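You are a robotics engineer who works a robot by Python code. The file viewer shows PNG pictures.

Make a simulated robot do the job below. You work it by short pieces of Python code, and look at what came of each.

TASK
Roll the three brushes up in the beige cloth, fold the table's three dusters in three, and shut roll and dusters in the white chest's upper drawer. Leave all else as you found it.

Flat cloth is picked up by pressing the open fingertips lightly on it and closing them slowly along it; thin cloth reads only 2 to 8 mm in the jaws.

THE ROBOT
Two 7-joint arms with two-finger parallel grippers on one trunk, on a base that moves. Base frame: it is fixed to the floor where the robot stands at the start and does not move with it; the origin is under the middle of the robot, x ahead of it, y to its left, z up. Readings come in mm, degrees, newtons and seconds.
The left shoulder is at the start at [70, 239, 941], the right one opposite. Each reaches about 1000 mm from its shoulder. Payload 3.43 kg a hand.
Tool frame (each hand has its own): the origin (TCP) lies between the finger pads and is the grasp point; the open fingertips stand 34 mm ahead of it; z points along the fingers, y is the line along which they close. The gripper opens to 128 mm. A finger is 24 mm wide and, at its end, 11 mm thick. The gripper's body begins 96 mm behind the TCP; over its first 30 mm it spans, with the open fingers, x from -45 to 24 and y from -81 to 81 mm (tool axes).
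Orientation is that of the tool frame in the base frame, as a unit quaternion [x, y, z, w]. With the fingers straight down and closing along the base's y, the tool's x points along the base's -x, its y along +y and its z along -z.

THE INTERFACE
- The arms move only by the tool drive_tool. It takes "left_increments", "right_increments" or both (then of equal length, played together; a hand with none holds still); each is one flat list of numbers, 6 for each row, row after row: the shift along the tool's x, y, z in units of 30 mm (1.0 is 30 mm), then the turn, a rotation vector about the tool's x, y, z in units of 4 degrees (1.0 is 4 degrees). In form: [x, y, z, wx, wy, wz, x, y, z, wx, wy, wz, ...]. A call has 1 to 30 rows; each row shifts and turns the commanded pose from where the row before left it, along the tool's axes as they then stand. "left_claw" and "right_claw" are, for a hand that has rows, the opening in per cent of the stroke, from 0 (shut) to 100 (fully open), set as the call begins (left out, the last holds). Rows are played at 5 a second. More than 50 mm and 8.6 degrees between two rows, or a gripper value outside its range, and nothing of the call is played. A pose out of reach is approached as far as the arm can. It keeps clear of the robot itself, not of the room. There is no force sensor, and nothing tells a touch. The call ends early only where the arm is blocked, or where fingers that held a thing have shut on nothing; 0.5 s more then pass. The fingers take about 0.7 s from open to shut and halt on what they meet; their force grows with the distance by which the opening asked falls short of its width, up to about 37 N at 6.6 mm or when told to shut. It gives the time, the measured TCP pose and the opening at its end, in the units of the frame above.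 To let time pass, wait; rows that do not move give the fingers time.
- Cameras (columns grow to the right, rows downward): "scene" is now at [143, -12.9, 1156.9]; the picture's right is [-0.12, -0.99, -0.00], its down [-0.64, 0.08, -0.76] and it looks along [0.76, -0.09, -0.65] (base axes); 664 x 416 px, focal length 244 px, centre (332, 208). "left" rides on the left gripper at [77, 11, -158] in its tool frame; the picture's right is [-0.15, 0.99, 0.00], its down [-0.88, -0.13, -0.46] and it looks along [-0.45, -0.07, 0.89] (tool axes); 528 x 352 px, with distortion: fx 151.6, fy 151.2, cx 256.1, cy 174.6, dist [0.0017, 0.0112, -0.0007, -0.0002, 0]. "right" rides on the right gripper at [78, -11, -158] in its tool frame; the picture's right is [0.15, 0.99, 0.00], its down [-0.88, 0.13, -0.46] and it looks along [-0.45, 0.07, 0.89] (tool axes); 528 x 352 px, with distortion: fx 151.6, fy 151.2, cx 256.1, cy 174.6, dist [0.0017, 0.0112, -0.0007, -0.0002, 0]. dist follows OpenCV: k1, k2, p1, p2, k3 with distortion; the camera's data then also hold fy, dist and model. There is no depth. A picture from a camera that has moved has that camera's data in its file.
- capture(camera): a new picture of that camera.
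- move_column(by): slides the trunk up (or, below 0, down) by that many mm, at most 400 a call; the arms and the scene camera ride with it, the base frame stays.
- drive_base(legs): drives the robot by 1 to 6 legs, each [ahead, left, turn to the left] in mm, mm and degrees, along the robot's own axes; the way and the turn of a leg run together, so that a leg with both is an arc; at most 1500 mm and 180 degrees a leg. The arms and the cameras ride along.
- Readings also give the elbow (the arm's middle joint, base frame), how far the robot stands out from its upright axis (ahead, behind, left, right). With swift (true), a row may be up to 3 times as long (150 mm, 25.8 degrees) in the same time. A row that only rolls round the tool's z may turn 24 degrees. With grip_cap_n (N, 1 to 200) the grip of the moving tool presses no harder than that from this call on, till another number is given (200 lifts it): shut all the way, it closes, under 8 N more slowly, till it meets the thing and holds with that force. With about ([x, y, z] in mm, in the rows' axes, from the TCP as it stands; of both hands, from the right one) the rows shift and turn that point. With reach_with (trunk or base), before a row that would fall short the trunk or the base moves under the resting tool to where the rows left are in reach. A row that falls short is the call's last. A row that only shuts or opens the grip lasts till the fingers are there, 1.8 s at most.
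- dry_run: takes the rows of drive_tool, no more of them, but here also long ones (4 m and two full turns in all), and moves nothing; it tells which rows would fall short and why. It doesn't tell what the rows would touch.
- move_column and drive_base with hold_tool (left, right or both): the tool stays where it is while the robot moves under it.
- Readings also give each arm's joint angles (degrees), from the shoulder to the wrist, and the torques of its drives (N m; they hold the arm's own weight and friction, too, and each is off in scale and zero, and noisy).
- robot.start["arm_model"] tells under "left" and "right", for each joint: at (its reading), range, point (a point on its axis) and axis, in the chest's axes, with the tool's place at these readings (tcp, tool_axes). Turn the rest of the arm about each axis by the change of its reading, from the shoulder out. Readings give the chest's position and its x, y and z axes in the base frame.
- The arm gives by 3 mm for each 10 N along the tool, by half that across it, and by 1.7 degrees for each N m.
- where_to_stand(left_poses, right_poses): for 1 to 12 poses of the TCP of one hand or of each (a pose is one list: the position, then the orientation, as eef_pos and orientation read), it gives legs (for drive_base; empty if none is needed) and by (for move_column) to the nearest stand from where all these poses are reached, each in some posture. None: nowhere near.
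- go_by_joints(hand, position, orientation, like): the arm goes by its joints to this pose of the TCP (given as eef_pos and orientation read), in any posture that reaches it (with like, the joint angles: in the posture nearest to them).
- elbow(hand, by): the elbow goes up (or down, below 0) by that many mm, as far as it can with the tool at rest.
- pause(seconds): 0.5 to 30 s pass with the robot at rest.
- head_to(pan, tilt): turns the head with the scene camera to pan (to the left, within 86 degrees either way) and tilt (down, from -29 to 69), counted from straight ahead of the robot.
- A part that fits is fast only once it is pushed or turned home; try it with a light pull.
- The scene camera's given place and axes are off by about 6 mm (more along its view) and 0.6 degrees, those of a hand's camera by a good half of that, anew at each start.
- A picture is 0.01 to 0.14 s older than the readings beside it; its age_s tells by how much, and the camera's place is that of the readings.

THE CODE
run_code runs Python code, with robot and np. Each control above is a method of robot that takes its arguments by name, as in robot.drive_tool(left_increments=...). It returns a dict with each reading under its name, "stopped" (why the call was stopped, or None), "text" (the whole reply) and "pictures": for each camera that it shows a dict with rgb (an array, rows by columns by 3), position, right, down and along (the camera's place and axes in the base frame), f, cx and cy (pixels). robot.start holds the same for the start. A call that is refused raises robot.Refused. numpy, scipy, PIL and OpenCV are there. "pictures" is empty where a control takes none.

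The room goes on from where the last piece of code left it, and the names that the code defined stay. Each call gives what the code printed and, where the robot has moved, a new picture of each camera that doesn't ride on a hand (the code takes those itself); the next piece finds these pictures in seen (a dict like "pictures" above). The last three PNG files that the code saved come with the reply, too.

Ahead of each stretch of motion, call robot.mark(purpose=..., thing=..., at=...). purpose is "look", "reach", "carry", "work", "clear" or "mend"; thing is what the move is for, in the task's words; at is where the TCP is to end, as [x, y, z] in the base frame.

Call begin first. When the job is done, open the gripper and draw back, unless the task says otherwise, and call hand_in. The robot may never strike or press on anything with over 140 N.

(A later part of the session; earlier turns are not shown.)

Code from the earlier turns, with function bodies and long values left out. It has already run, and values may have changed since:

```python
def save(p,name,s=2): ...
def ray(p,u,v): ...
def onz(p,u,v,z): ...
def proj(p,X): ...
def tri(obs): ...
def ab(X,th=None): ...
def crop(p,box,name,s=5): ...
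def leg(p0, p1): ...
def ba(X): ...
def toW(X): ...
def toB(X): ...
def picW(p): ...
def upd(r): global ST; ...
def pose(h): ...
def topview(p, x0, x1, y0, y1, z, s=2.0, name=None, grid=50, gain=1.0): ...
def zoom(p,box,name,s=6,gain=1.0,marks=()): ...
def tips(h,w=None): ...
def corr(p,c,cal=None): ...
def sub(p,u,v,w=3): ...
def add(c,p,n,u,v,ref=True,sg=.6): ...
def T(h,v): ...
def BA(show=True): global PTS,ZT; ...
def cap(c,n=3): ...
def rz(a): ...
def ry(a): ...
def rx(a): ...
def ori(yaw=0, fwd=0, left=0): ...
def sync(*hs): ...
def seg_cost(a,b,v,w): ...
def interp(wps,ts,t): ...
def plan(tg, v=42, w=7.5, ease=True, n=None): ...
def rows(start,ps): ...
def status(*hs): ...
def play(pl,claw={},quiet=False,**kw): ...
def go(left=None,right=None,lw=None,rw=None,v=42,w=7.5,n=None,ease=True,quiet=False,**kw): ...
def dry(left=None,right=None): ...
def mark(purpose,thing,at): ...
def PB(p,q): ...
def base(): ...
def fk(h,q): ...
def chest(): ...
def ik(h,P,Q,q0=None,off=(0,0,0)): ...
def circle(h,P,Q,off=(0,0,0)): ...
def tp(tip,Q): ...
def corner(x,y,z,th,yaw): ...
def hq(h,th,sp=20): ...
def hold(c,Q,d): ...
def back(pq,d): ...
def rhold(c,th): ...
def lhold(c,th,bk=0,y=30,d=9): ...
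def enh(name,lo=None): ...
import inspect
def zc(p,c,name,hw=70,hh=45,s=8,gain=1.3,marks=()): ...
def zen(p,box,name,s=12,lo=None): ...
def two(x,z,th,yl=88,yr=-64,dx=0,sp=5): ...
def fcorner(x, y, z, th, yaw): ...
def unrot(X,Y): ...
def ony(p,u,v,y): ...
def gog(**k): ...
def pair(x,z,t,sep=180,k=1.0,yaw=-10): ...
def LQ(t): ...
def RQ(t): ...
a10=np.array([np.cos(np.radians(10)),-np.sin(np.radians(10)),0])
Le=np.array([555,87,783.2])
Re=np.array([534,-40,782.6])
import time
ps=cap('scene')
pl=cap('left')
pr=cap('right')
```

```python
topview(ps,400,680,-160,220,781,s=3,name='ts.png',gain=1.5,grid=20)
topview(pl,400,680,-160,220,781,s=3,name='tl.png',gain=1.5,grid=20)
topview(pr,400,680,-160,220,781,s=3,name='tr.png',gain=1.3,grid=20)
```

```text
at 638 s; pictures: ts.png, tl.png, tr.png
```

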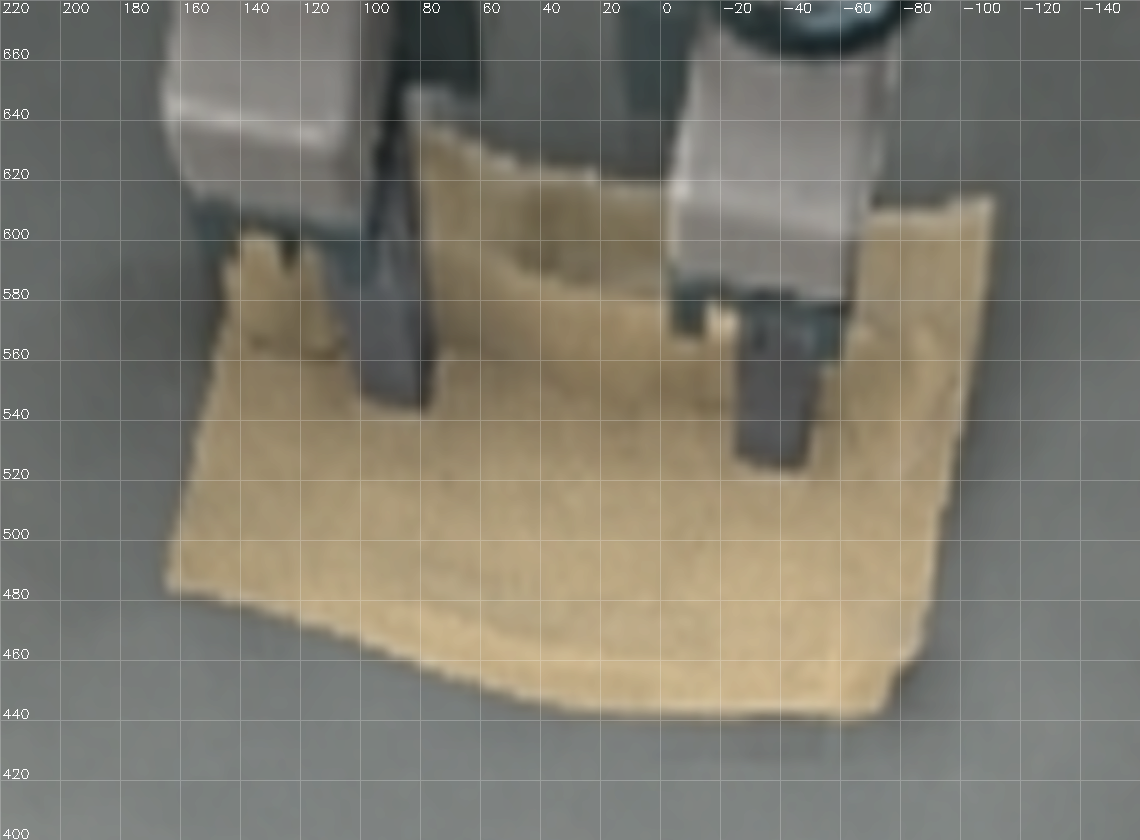

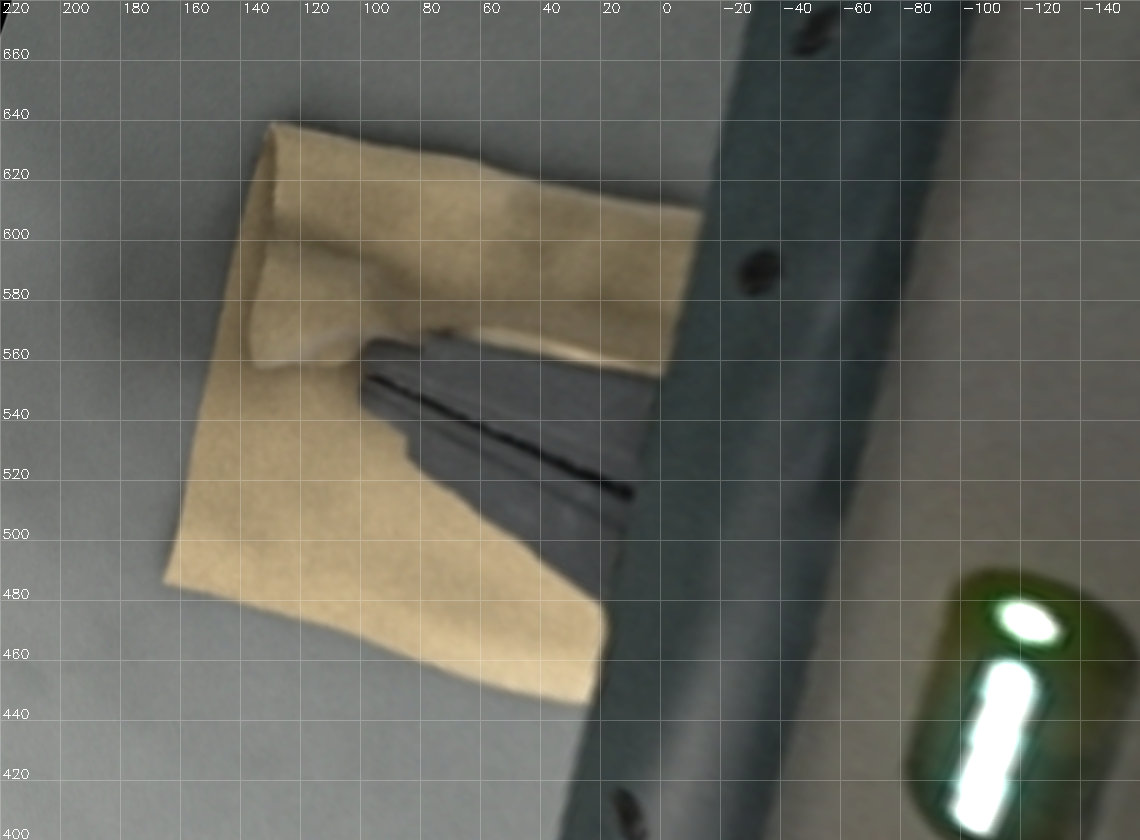

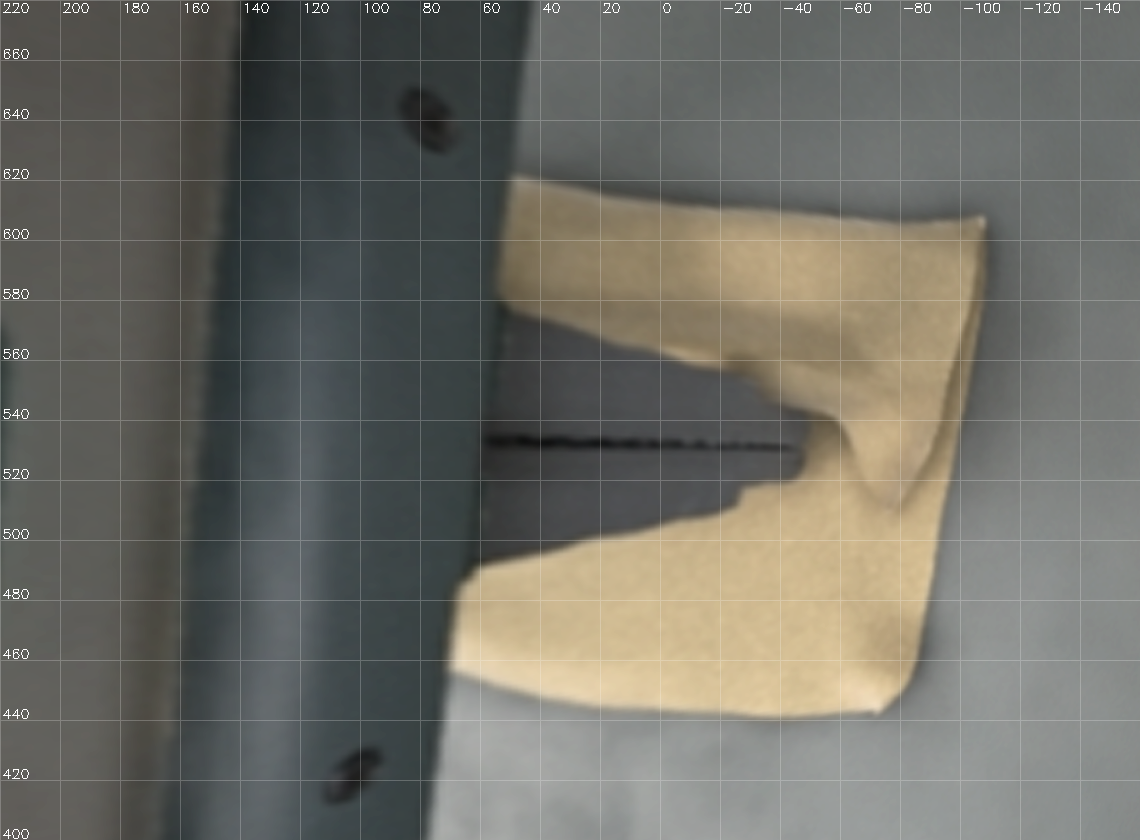

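```python
mark('reach','near edge of the beige cloth',[474,100,840])
go(left=[tp([540,90,790],LQ(4)),tp([505,96,812],LQ(6))],right=[tp([519,-38,790],RQ(4)),tp([480,-40,812],RQ(6))],v=30,quiet=True)
go(left=[tp([472,102,806],LQ(8))],right=[tp([447,-42,806],RQ(8))],lw=40,rw=40,v=25)
ps=cap('scene'); pl=cap('left'); pr=cap('right')
topview(ps,400,680,-160,220,781,s=3,name='ts.png',gain=1.5,grid=20)
zc(pl,[500,110,785],'zl.png',hw=90,hh=60,s=6,gain=1.5)
zc(pr,[480,-50,785],'zr.png',hw=90,hh=60,s=6,gain=1.3)
```

```text
left P [466.6 102.  839.7] err [-0.7  0.   0. ] ang 0.1 w 39.4 q [  99   24 -125  117   73  -59   -3] elb [ 406.  389. 1254.]
right P [441.6 -40.1 841.4] err [-0.7  1.9  1.7] ang 0.7 w 40.2 q [  92   18 -116  115   73  -68   22] elb [ 419. -347. 1216.]
at 641 s; pictures: scene, ts.png, zl.png, zr.png
```

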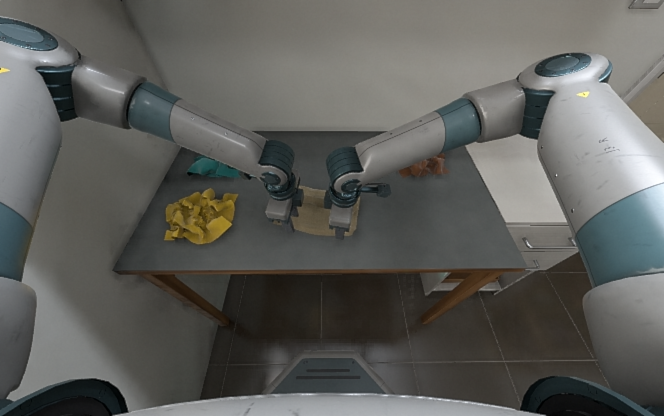

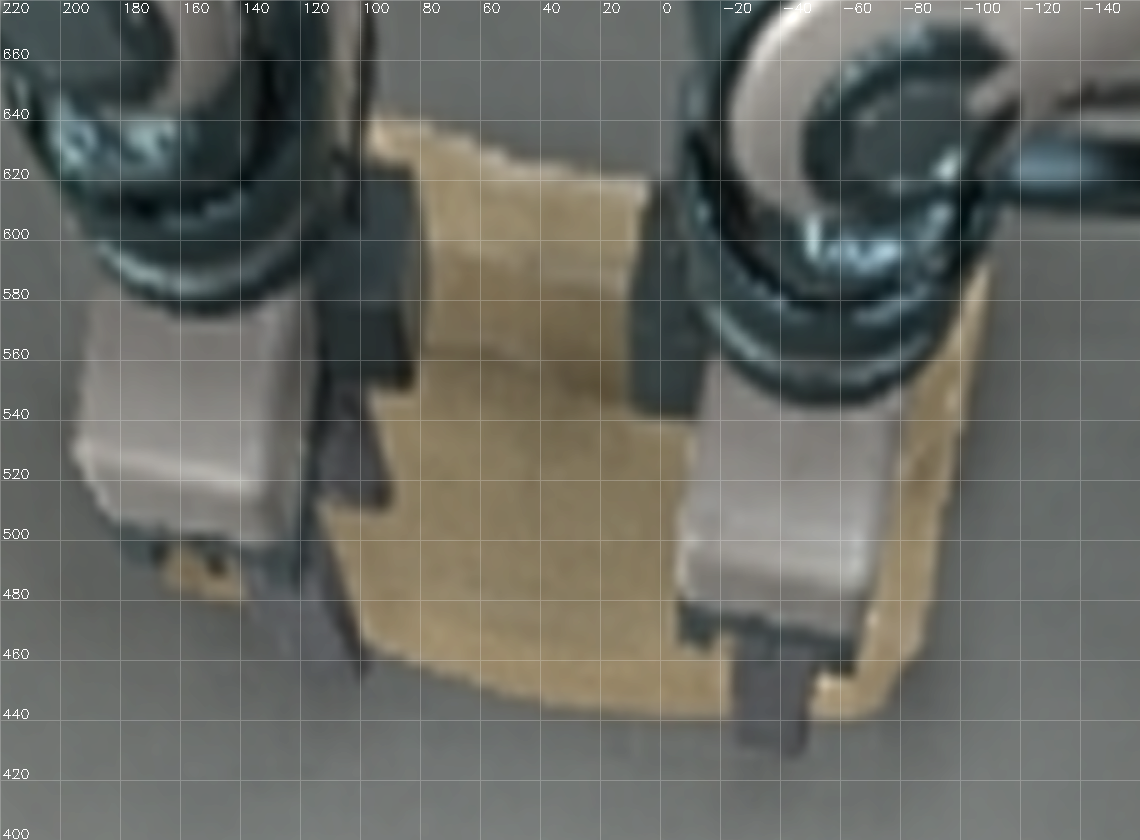

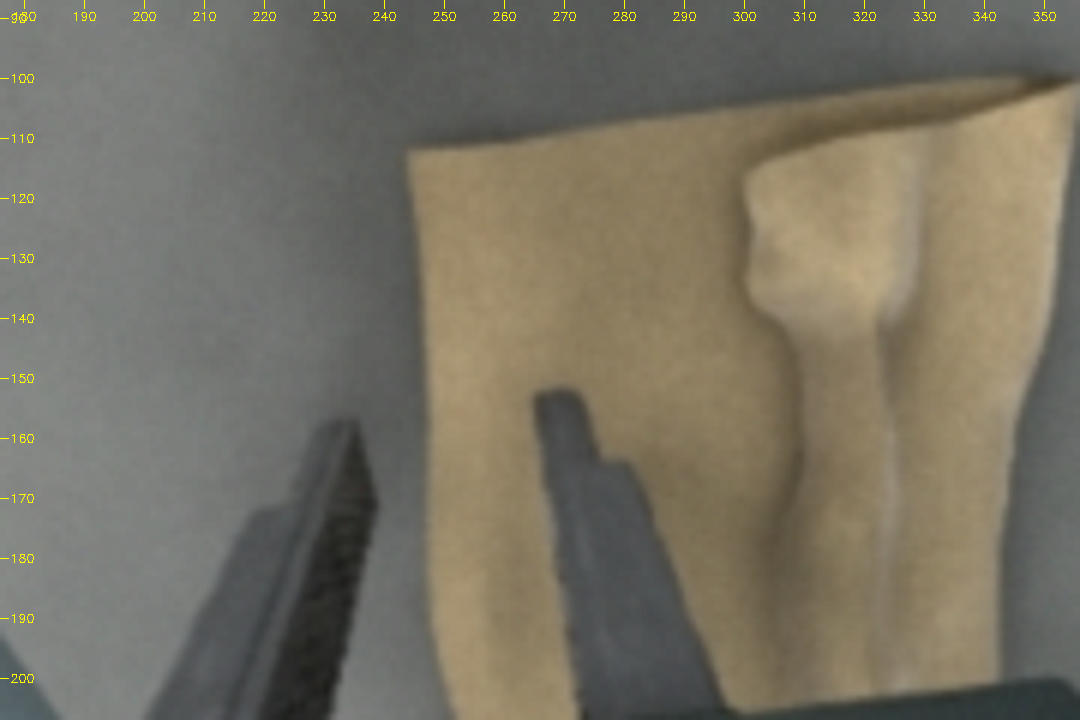

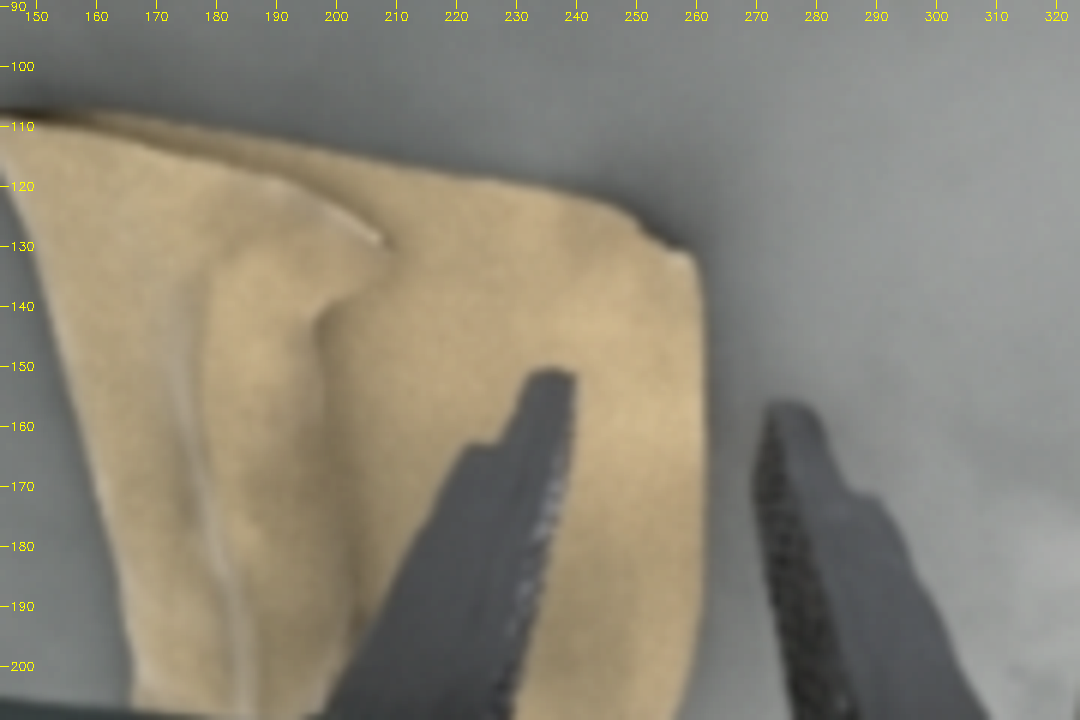

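```python
mark('reach','near edge of the beige cloth',[476,100,815])
go(left=[tp([470,102,781.2],LQ(6))],right=[tp([445,-43,780],RQ(6))],v=14,quiet=True)
gog(left=[tp([479,100.5,781.0],LQ(5))],right=[tp([454,-44.5,779.8],RQ(5))],lw=0,rw=0,n=4,ease=False,grip_cap_n=22)
ps=cap('scene'); pl=cap('left'); pr=cap('right')
topview(ps,400,680,-160,220,781,s=3,name='ts.png',gain=1.5,grid=20)
zc(pl,[500,110,785],'zl.png',hw=90,hh=60,s=6,gain=1.5)
zc(pr,[480,-50,785],'zr.png',hw=90,hh=60,s=6,gain=1.3)
```

```text
left P [475.5  99.9 815.6] err [-0.6 -0.6  0.7] ang 0.3 w 0.0 q [  96   24 -125  111   77  -58   -9] elb [ 410.  382. 1235.]
right P [449.  -42.6 817. ] err [-2.   1.9  3.3] ang 0.4 w 5.1 q [  90   18 -116  111   75  -66   17] elb [ 419. -349. 1197.]
at 644 s; pictures: scene, ts.png, zl.png, zr.png
```

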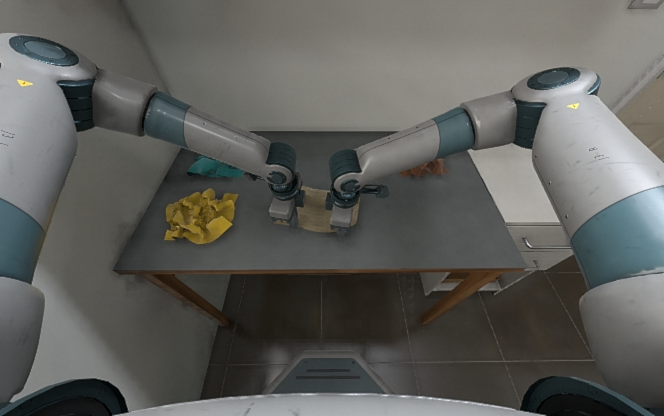

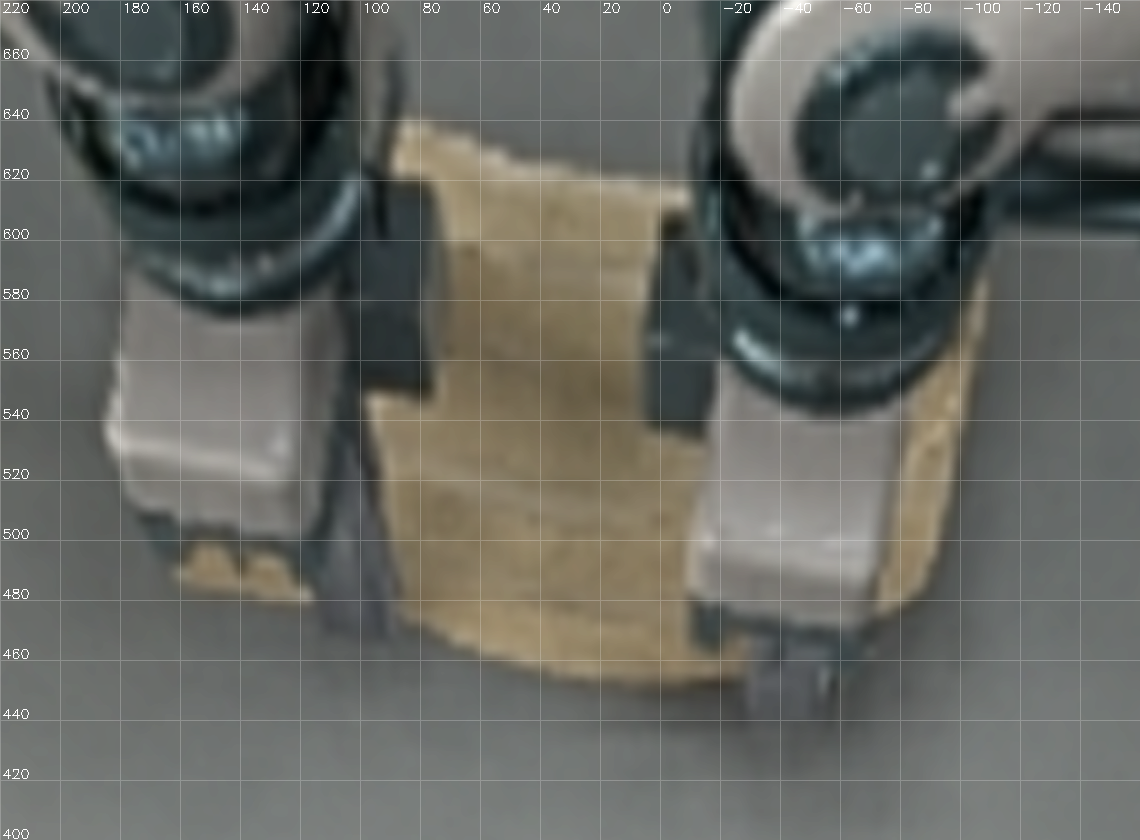

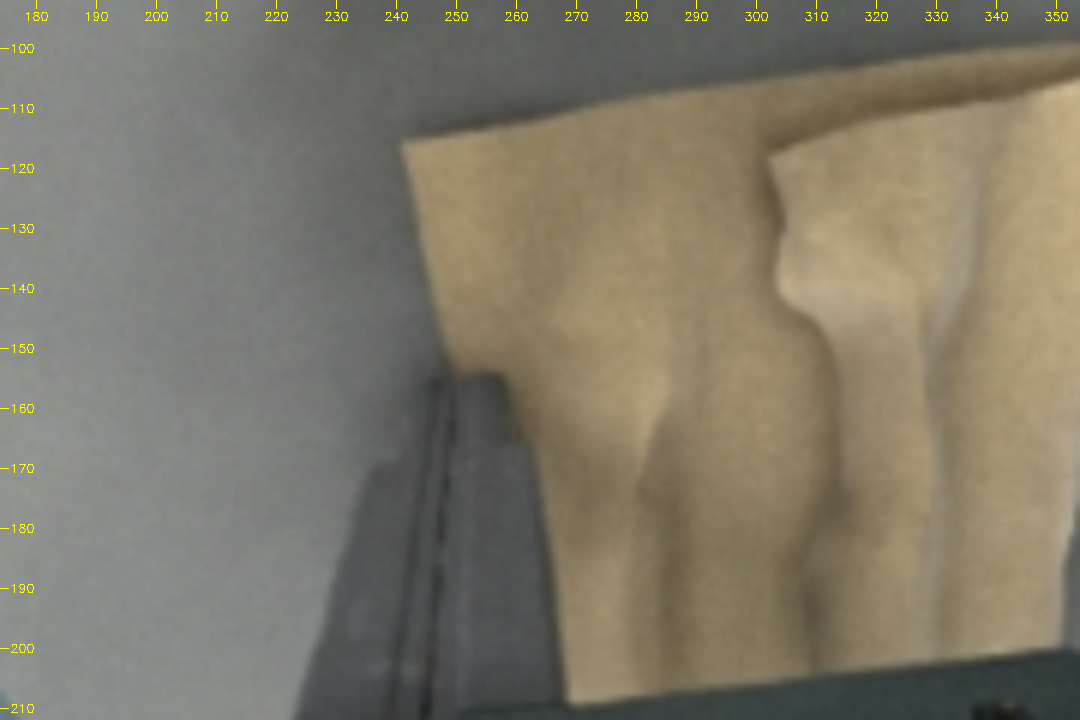

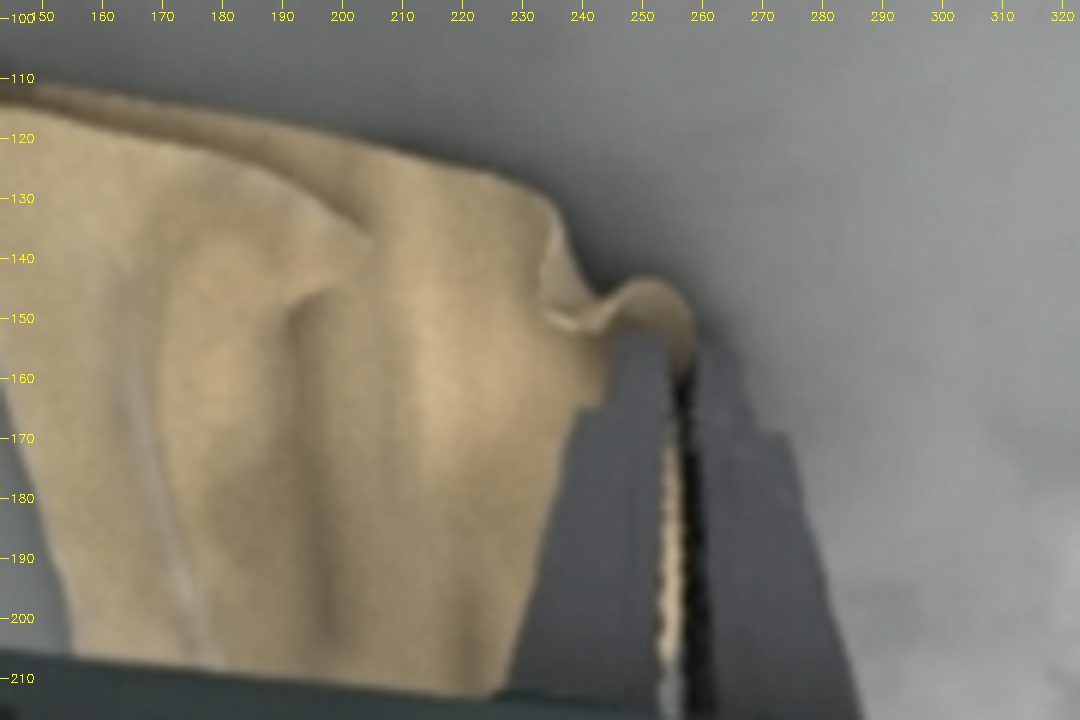

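```python
zc(ps,[490,130,785],'zs.png',hw=40,hh=28,s=14,gain=1.6)
topview(pl,440,660,20,200,781,s=5,name='tl.png',gain=1.5,grid=20)
for z in (779,785,790,795,800):print(z,onz(pl,241.5,115.5,z).round(1))
print(pl['position'])
```

```text
779 [486.8 162.6 779. ]
785 [487. 163. 785.]
790 [487.1 163.4 790. ]
795 [487.3 163.7 795. ]
800 [487.4 164.  800. ]
[493.4 176.2 979.2]
at 644 s; pictures: zs.png, tl.png
```

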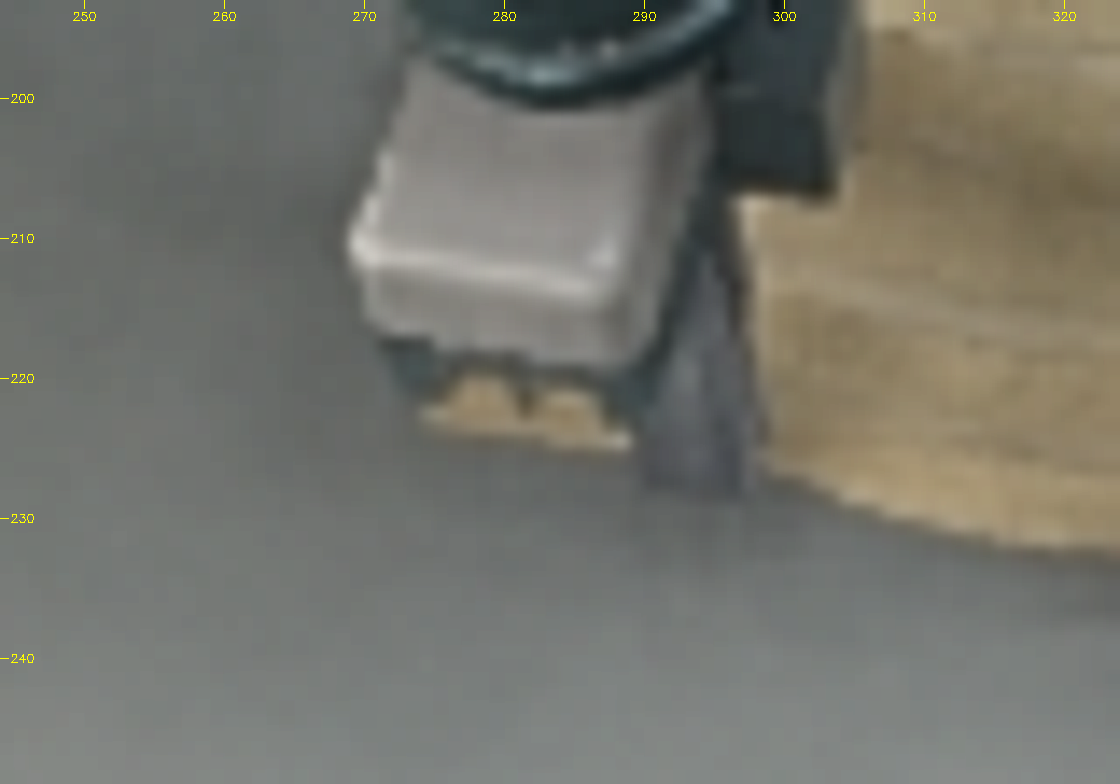

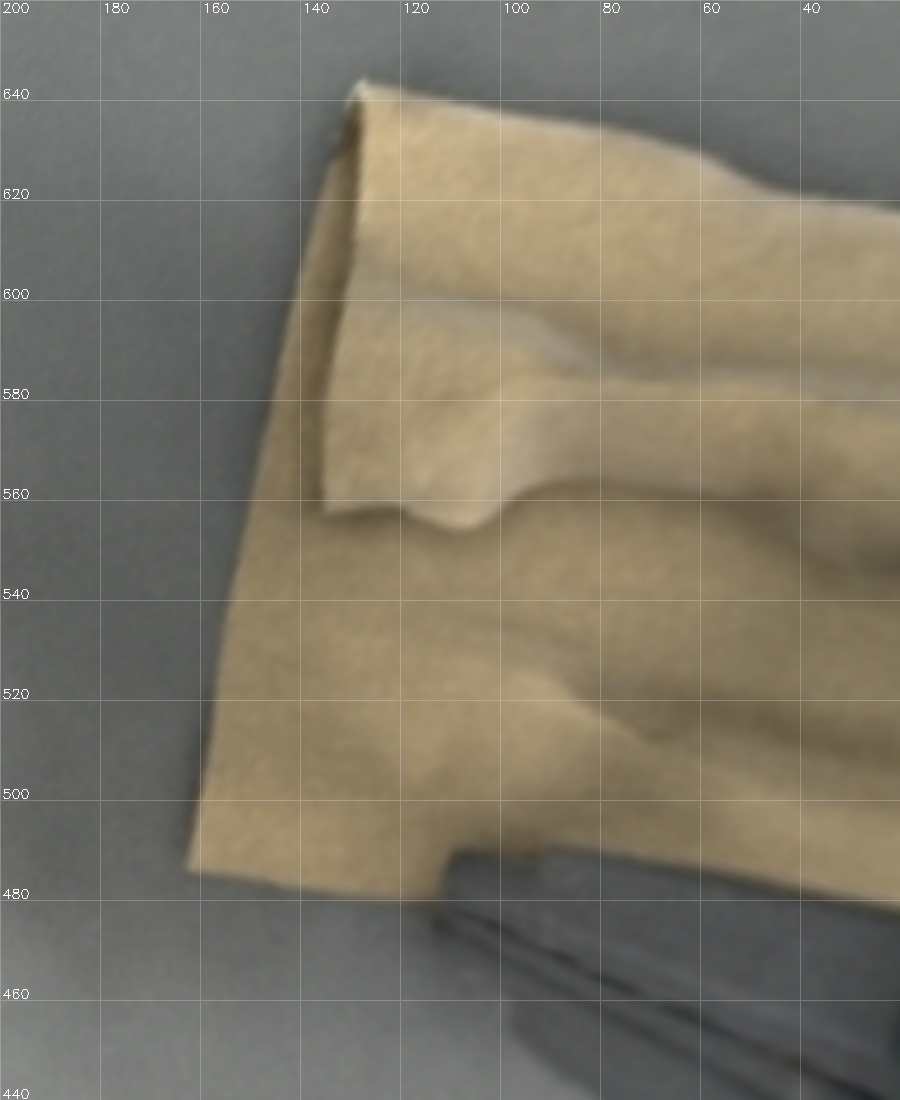

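```python
mark('mend','near edge of the beige cloth',[488,95,813])
go(left=[tp([478,99,797],LQ(4))],v=16,quiet=True)
go(left=[tp([484,96,796],LQ(2))],lw=46,n=2,quiet=True)
pl=cap('left')
topview(pl,440,660,20,200,781,s=5,name='tl.png',gain=1.5,grid=20)
status('left')
```

```text
left P [482.3  95.5 830.2] err [-0.6 -0.5  0.2] ang 0.2 w 45.8 q [  97   23 -123  108   84  -59  -14] elb [ 410.  380. 1242.]
at 646 s; pictures: scene, tl.png
```

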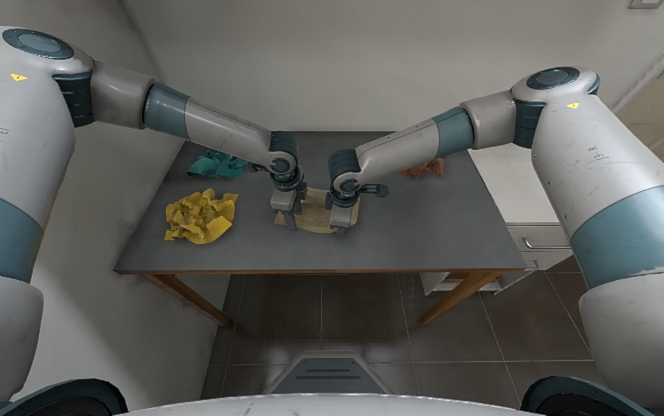

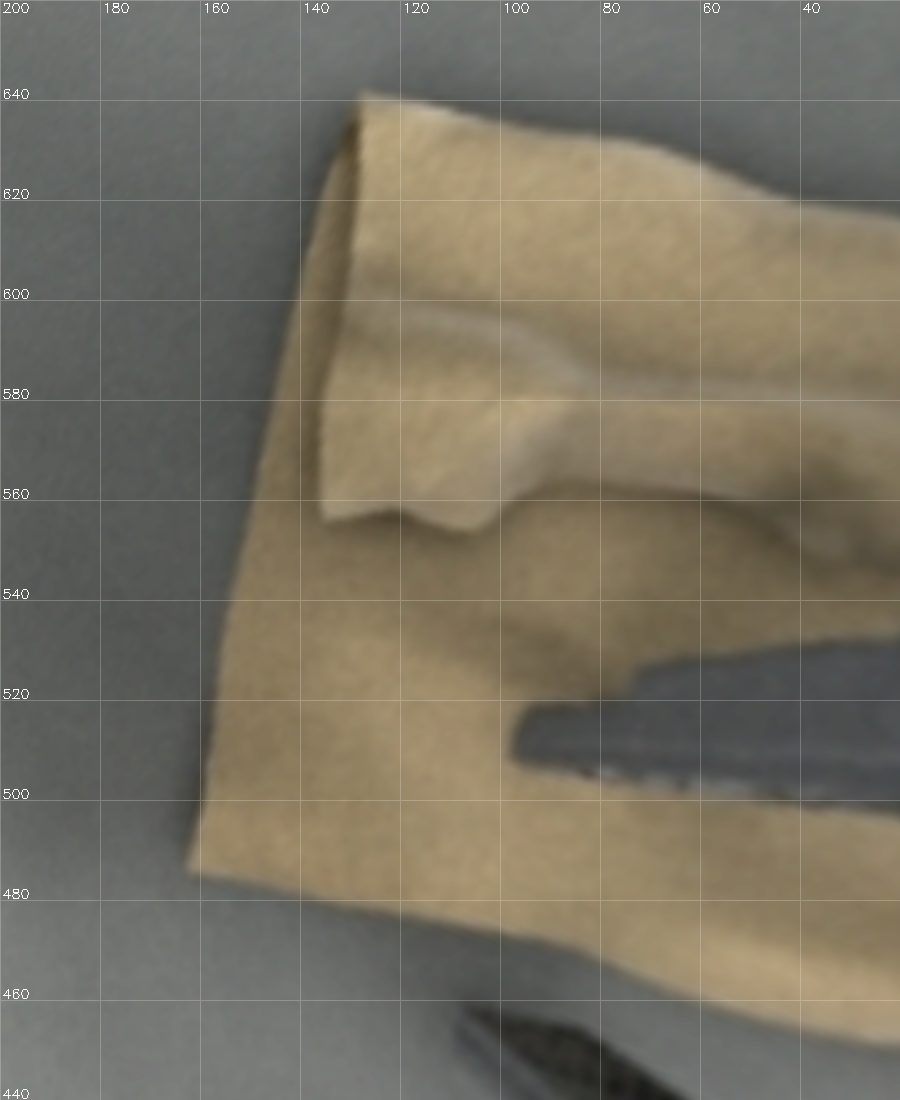

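```python
go(left=[tp([487,95,779],LQ(1.5))],v=12,quiet=True)
gog(left=[tp([491,94.3,779],LQ(1.5))],lw=0,n=4,ease=False,grip_cap_n=22)
pl=cap('left')
zc(pl,[500,110,785],'zl.png',hw=90,hh=60,s=6,gain=1.5)
status()
```

```text
left P [488.2  93.4 815.3] err [-1.9 -0.9  2.3] ang 0.3 w 2.1 q [  95   22 -124  106   84  -58  -15] elb [ 413.  373. 1232.]
left P [488.2  93.4 815.3] err [-1.9 -0.9  2.3] ang 0.3 w 2.1 q [  95   22 -124  106   84  -58  -15] elb [ 413.  373. 1232.]
right P [449.3 -42.3 818.5] err [-1.8  2.2  4.8] ang 0.6 w 3.8 q [  90   18 -116  111   75  -67   17] elb [ 419. -349. 1198.]
at 649 s; pictures: scene, zl.png
```

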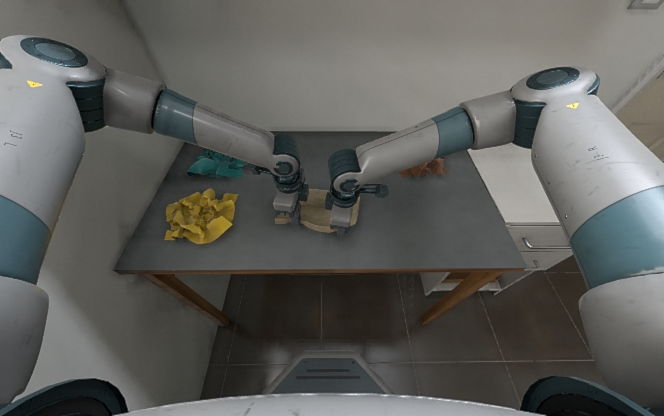

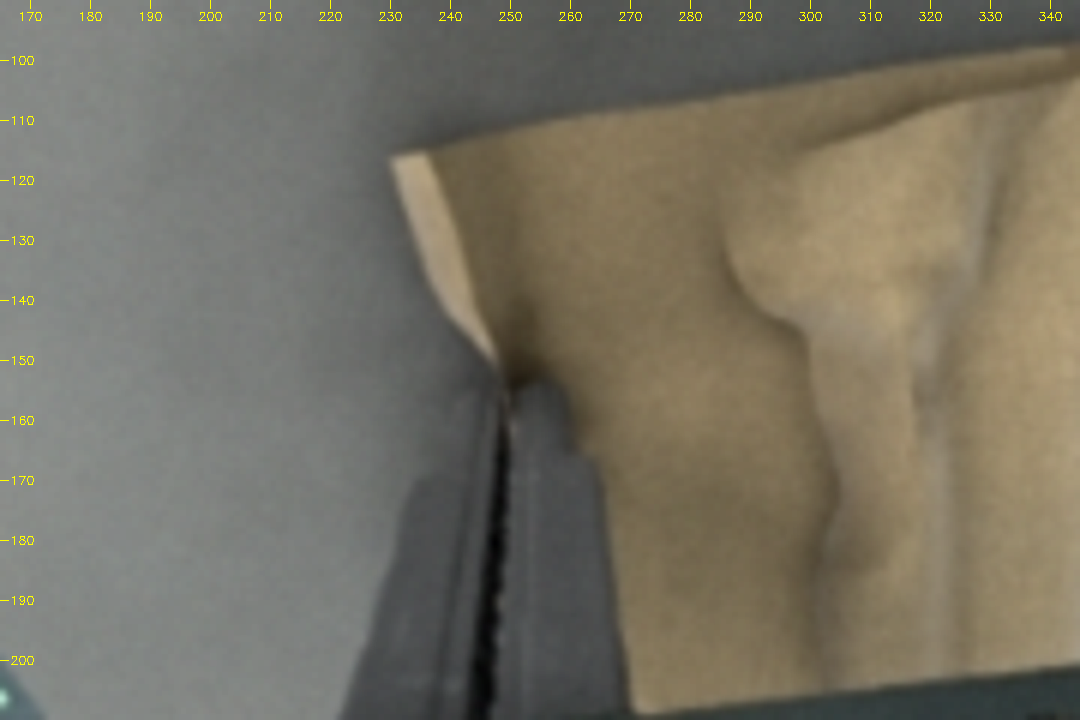

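```python
pr=cap('right'); ps=cap('scene')
topview(pl,440,660,20,200,781,s=5,name='tl.png',gain=1.5,grid=20)
topview(pr,420,640,-140,40,781,s=5,name='tr.png',gain=1.3,grid=20)
topview(ps,400,680,-160,220,781,s=3,name='ts.png',gain=1.5,grid=20)
```

```text
at 649 s; pictures: tl.png, tr.png, ts.png
```

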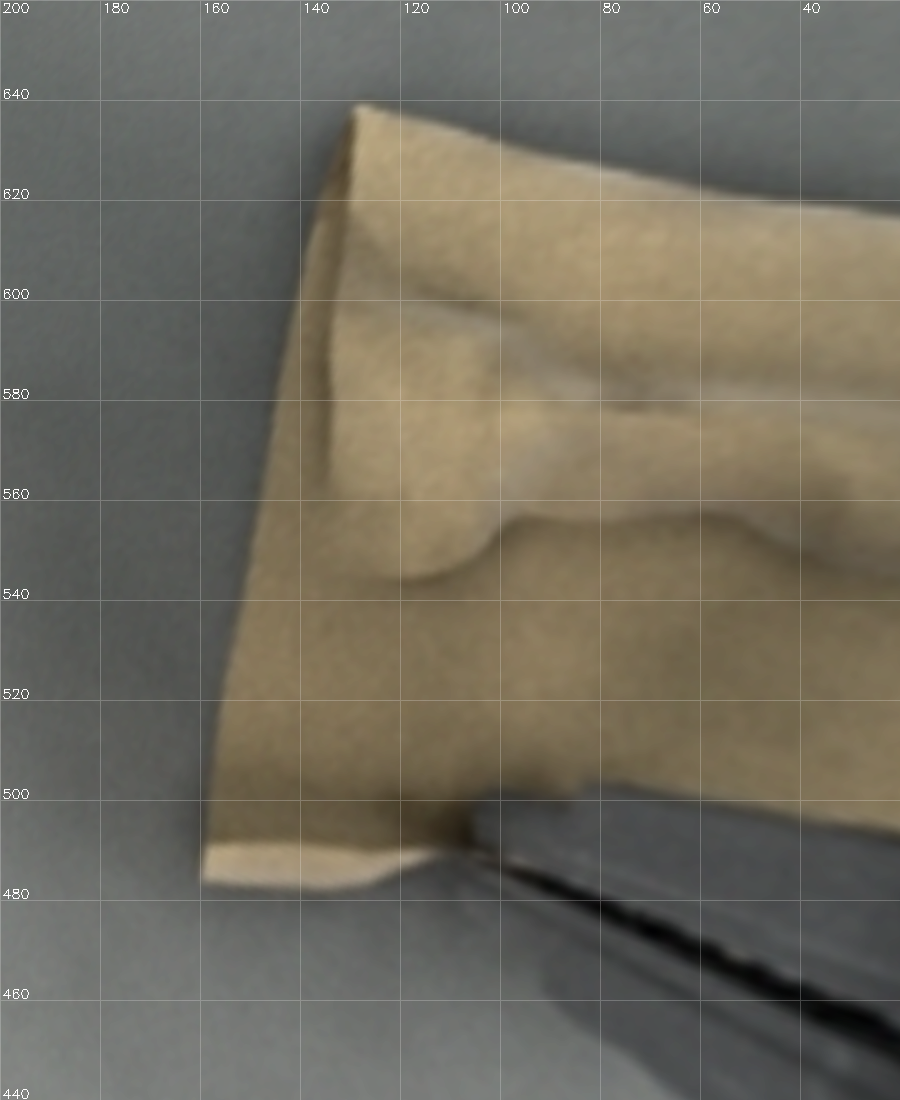

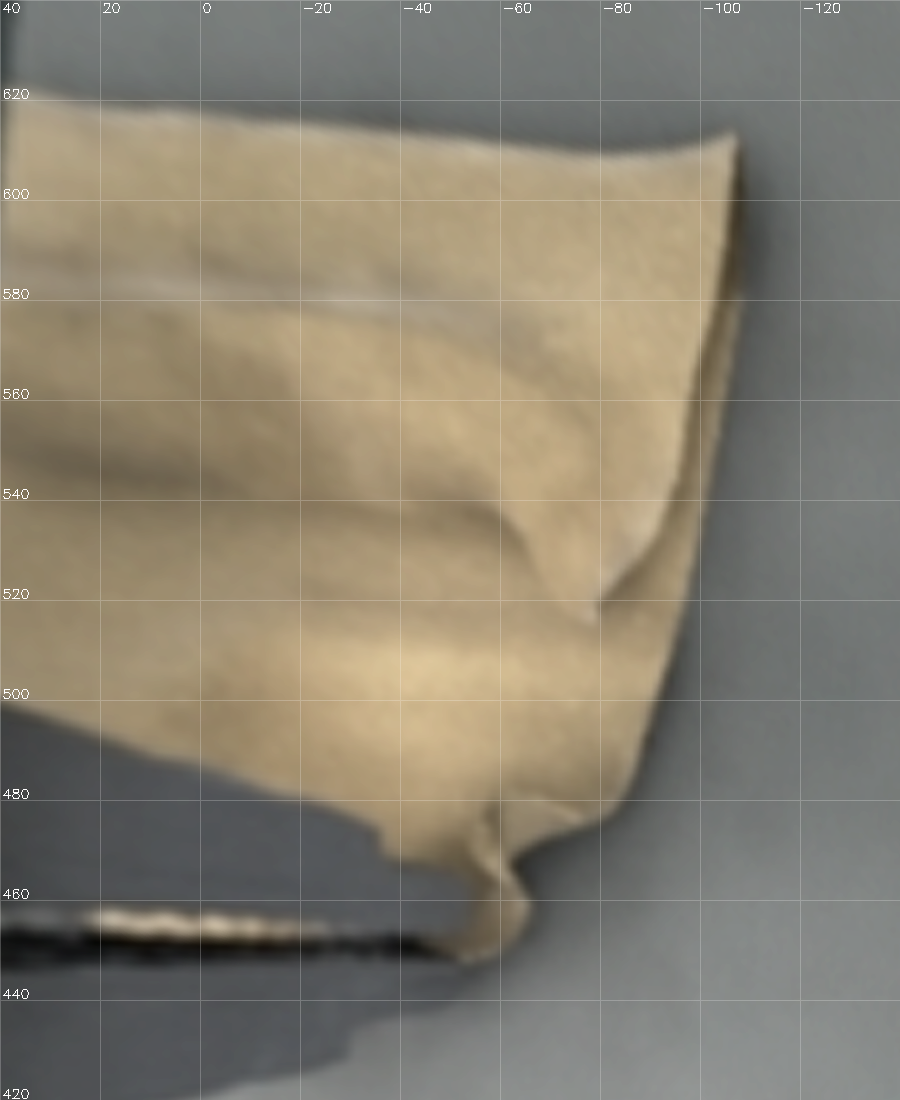

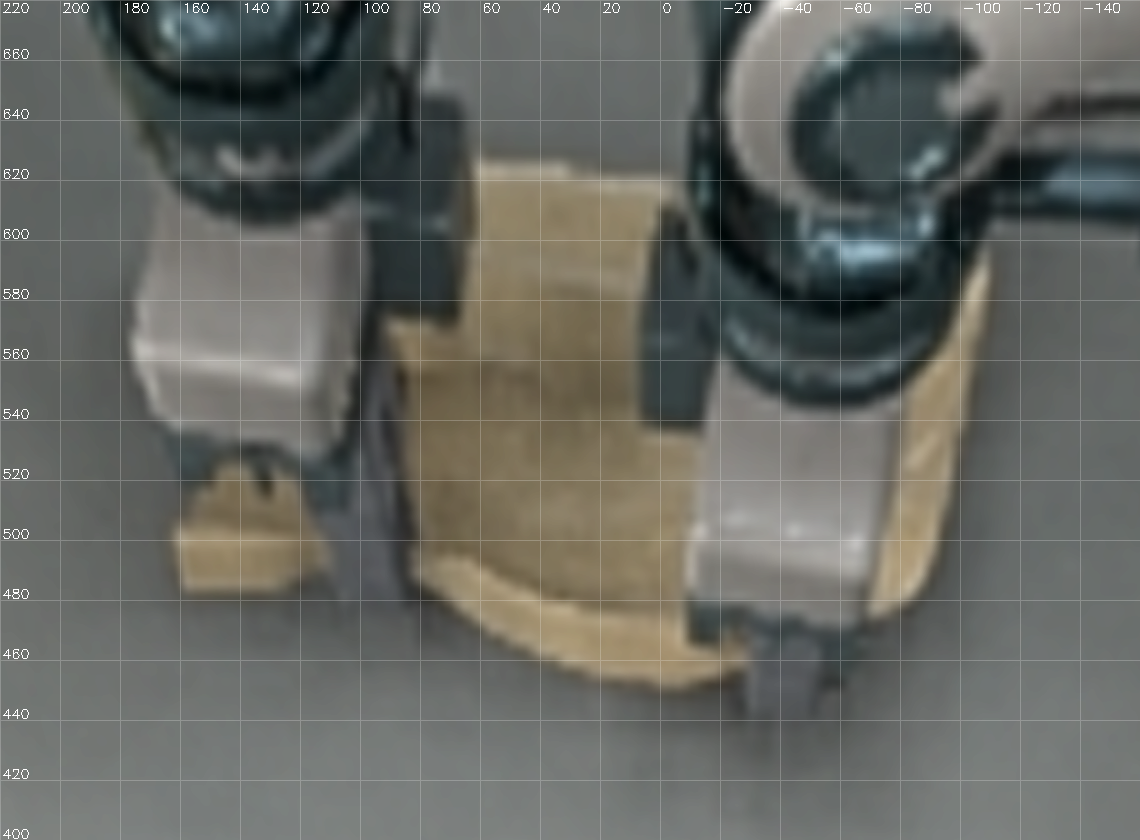

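```python
mark('work','beige cloth: outer turn round the brushes',[612,72,845])
def Ly(x):return 93.5-0.174*(x-489)
def Ry(x):return -44.5-0.174*(x-453)
Lp=[(497,806,3),(515,833,2),(542,849,0),(570,852,-4)]
Rp=[(460,812,6),(481,846,4),(516,868,0),(553,872,-4)]
go(left=[tp([x,Ly(x)-3,z],LQ(t)) for x,z,t in Lp],right=[tp([x,Ry(x)+2,z],RQ(t)) for x,z,t in Rp],v=16)
ps=cap('scene'); pl=cap('left'); pr=cap('right')
zc(ps,[570,20,810],'zs.png',hw=60,hh=40,s=9,gain=1.5)
zc(pl,[580,110,800],'zl.png',hw=80,hh=55,s=6,gain=1.5)
zc(pr,[560,-70,800],'zr.png',hw=80,hh=55,s=6,gain=1.3)
```

```text
left P [571.8  76.1 885.9] err [-0.6 -0.3 -0. ] ang 0.1 w 2.1 q [  98   18 -117   86  104  -68  -37] elb [ 420.  343. 1255.]
right P [554.2 -58.4 906.3] err [-1.2  1.5  0.4] ang 0.3 w 1.6 q [  96   18 -109   89   99  -74  -12] elb [ 418. -348. 1241.]
at 652 s; pictures: scene, zs.png, zl.png, zr.png
```

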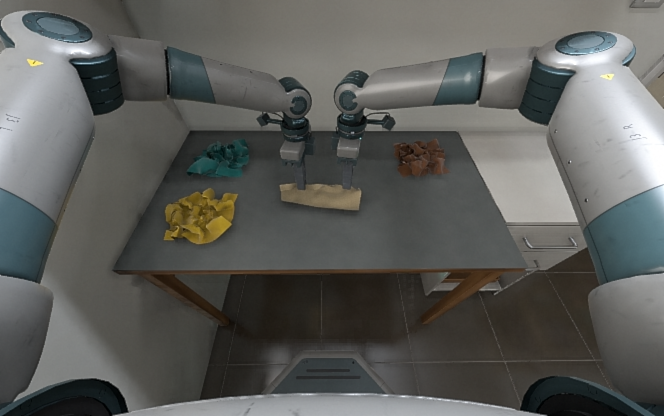

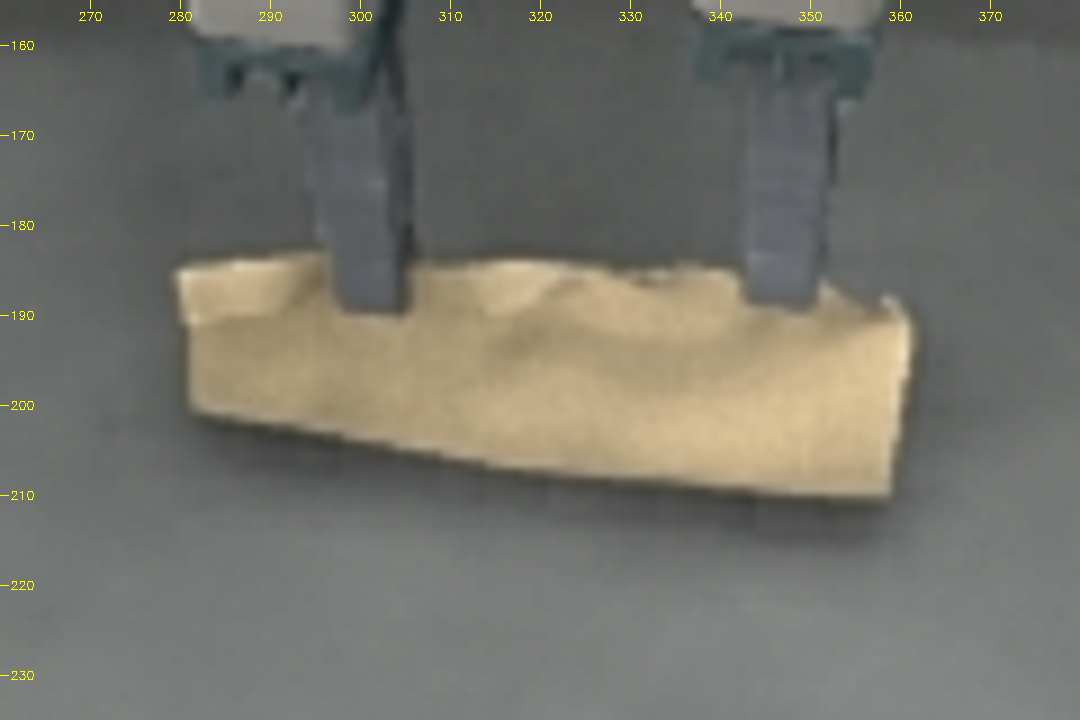

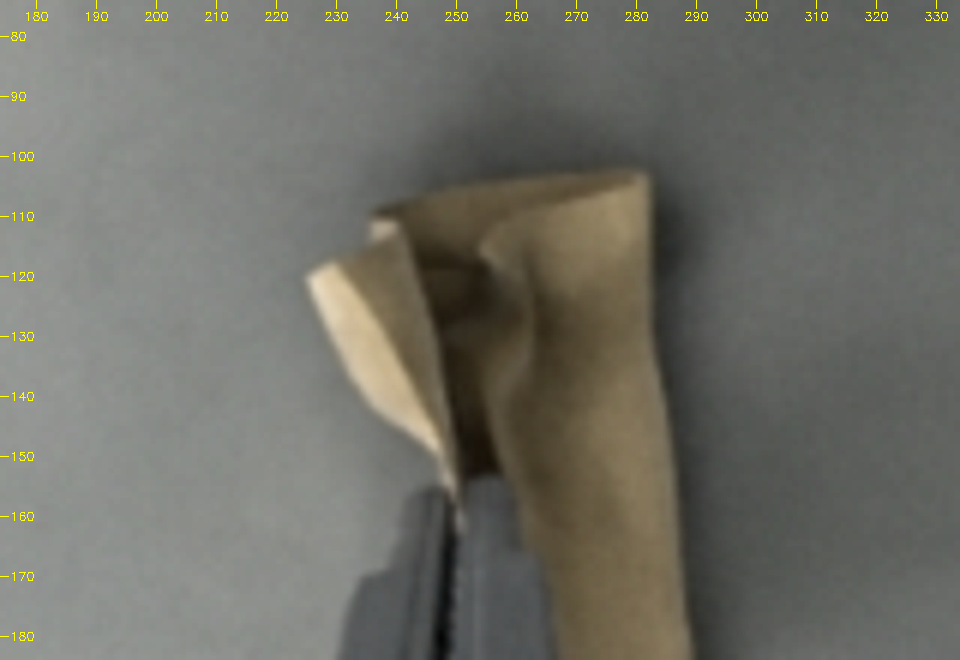

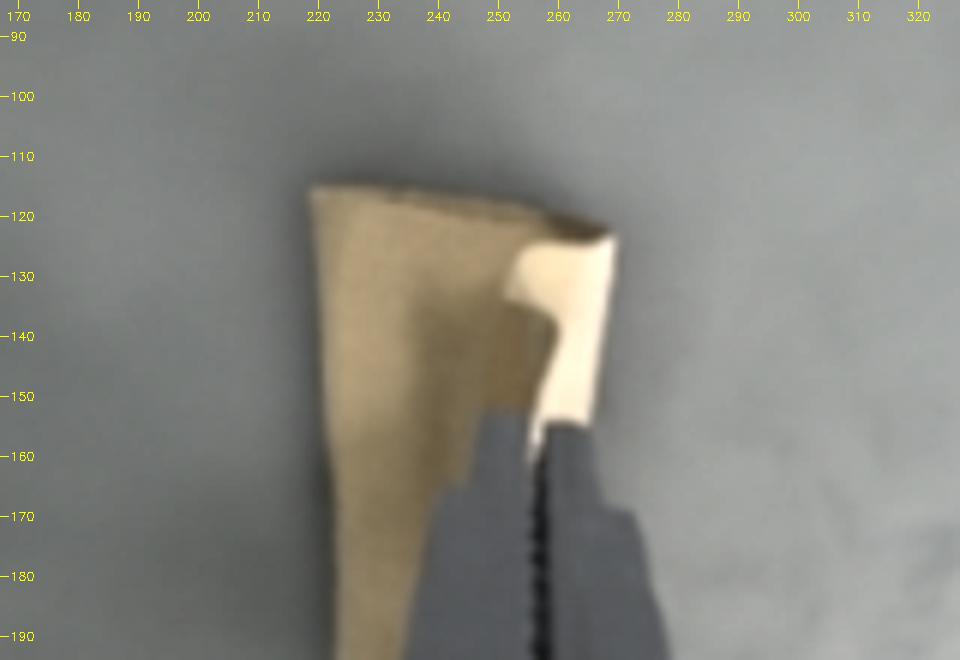

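```python
topview(pl,480,680,20,200,790,s=5,name='tl.png',gain=1.5,grid=20)
topview(pr,480,680,-140,40,790,s=5,name='tr.png',gain=1.3,grid=20)
topview(ps,480,680,-160,220,785,s=3,name='ts.png',gain=1.5,grid=20)
```

```text
at 652 s; pictures: tl.png, tr.png, ts.png
```

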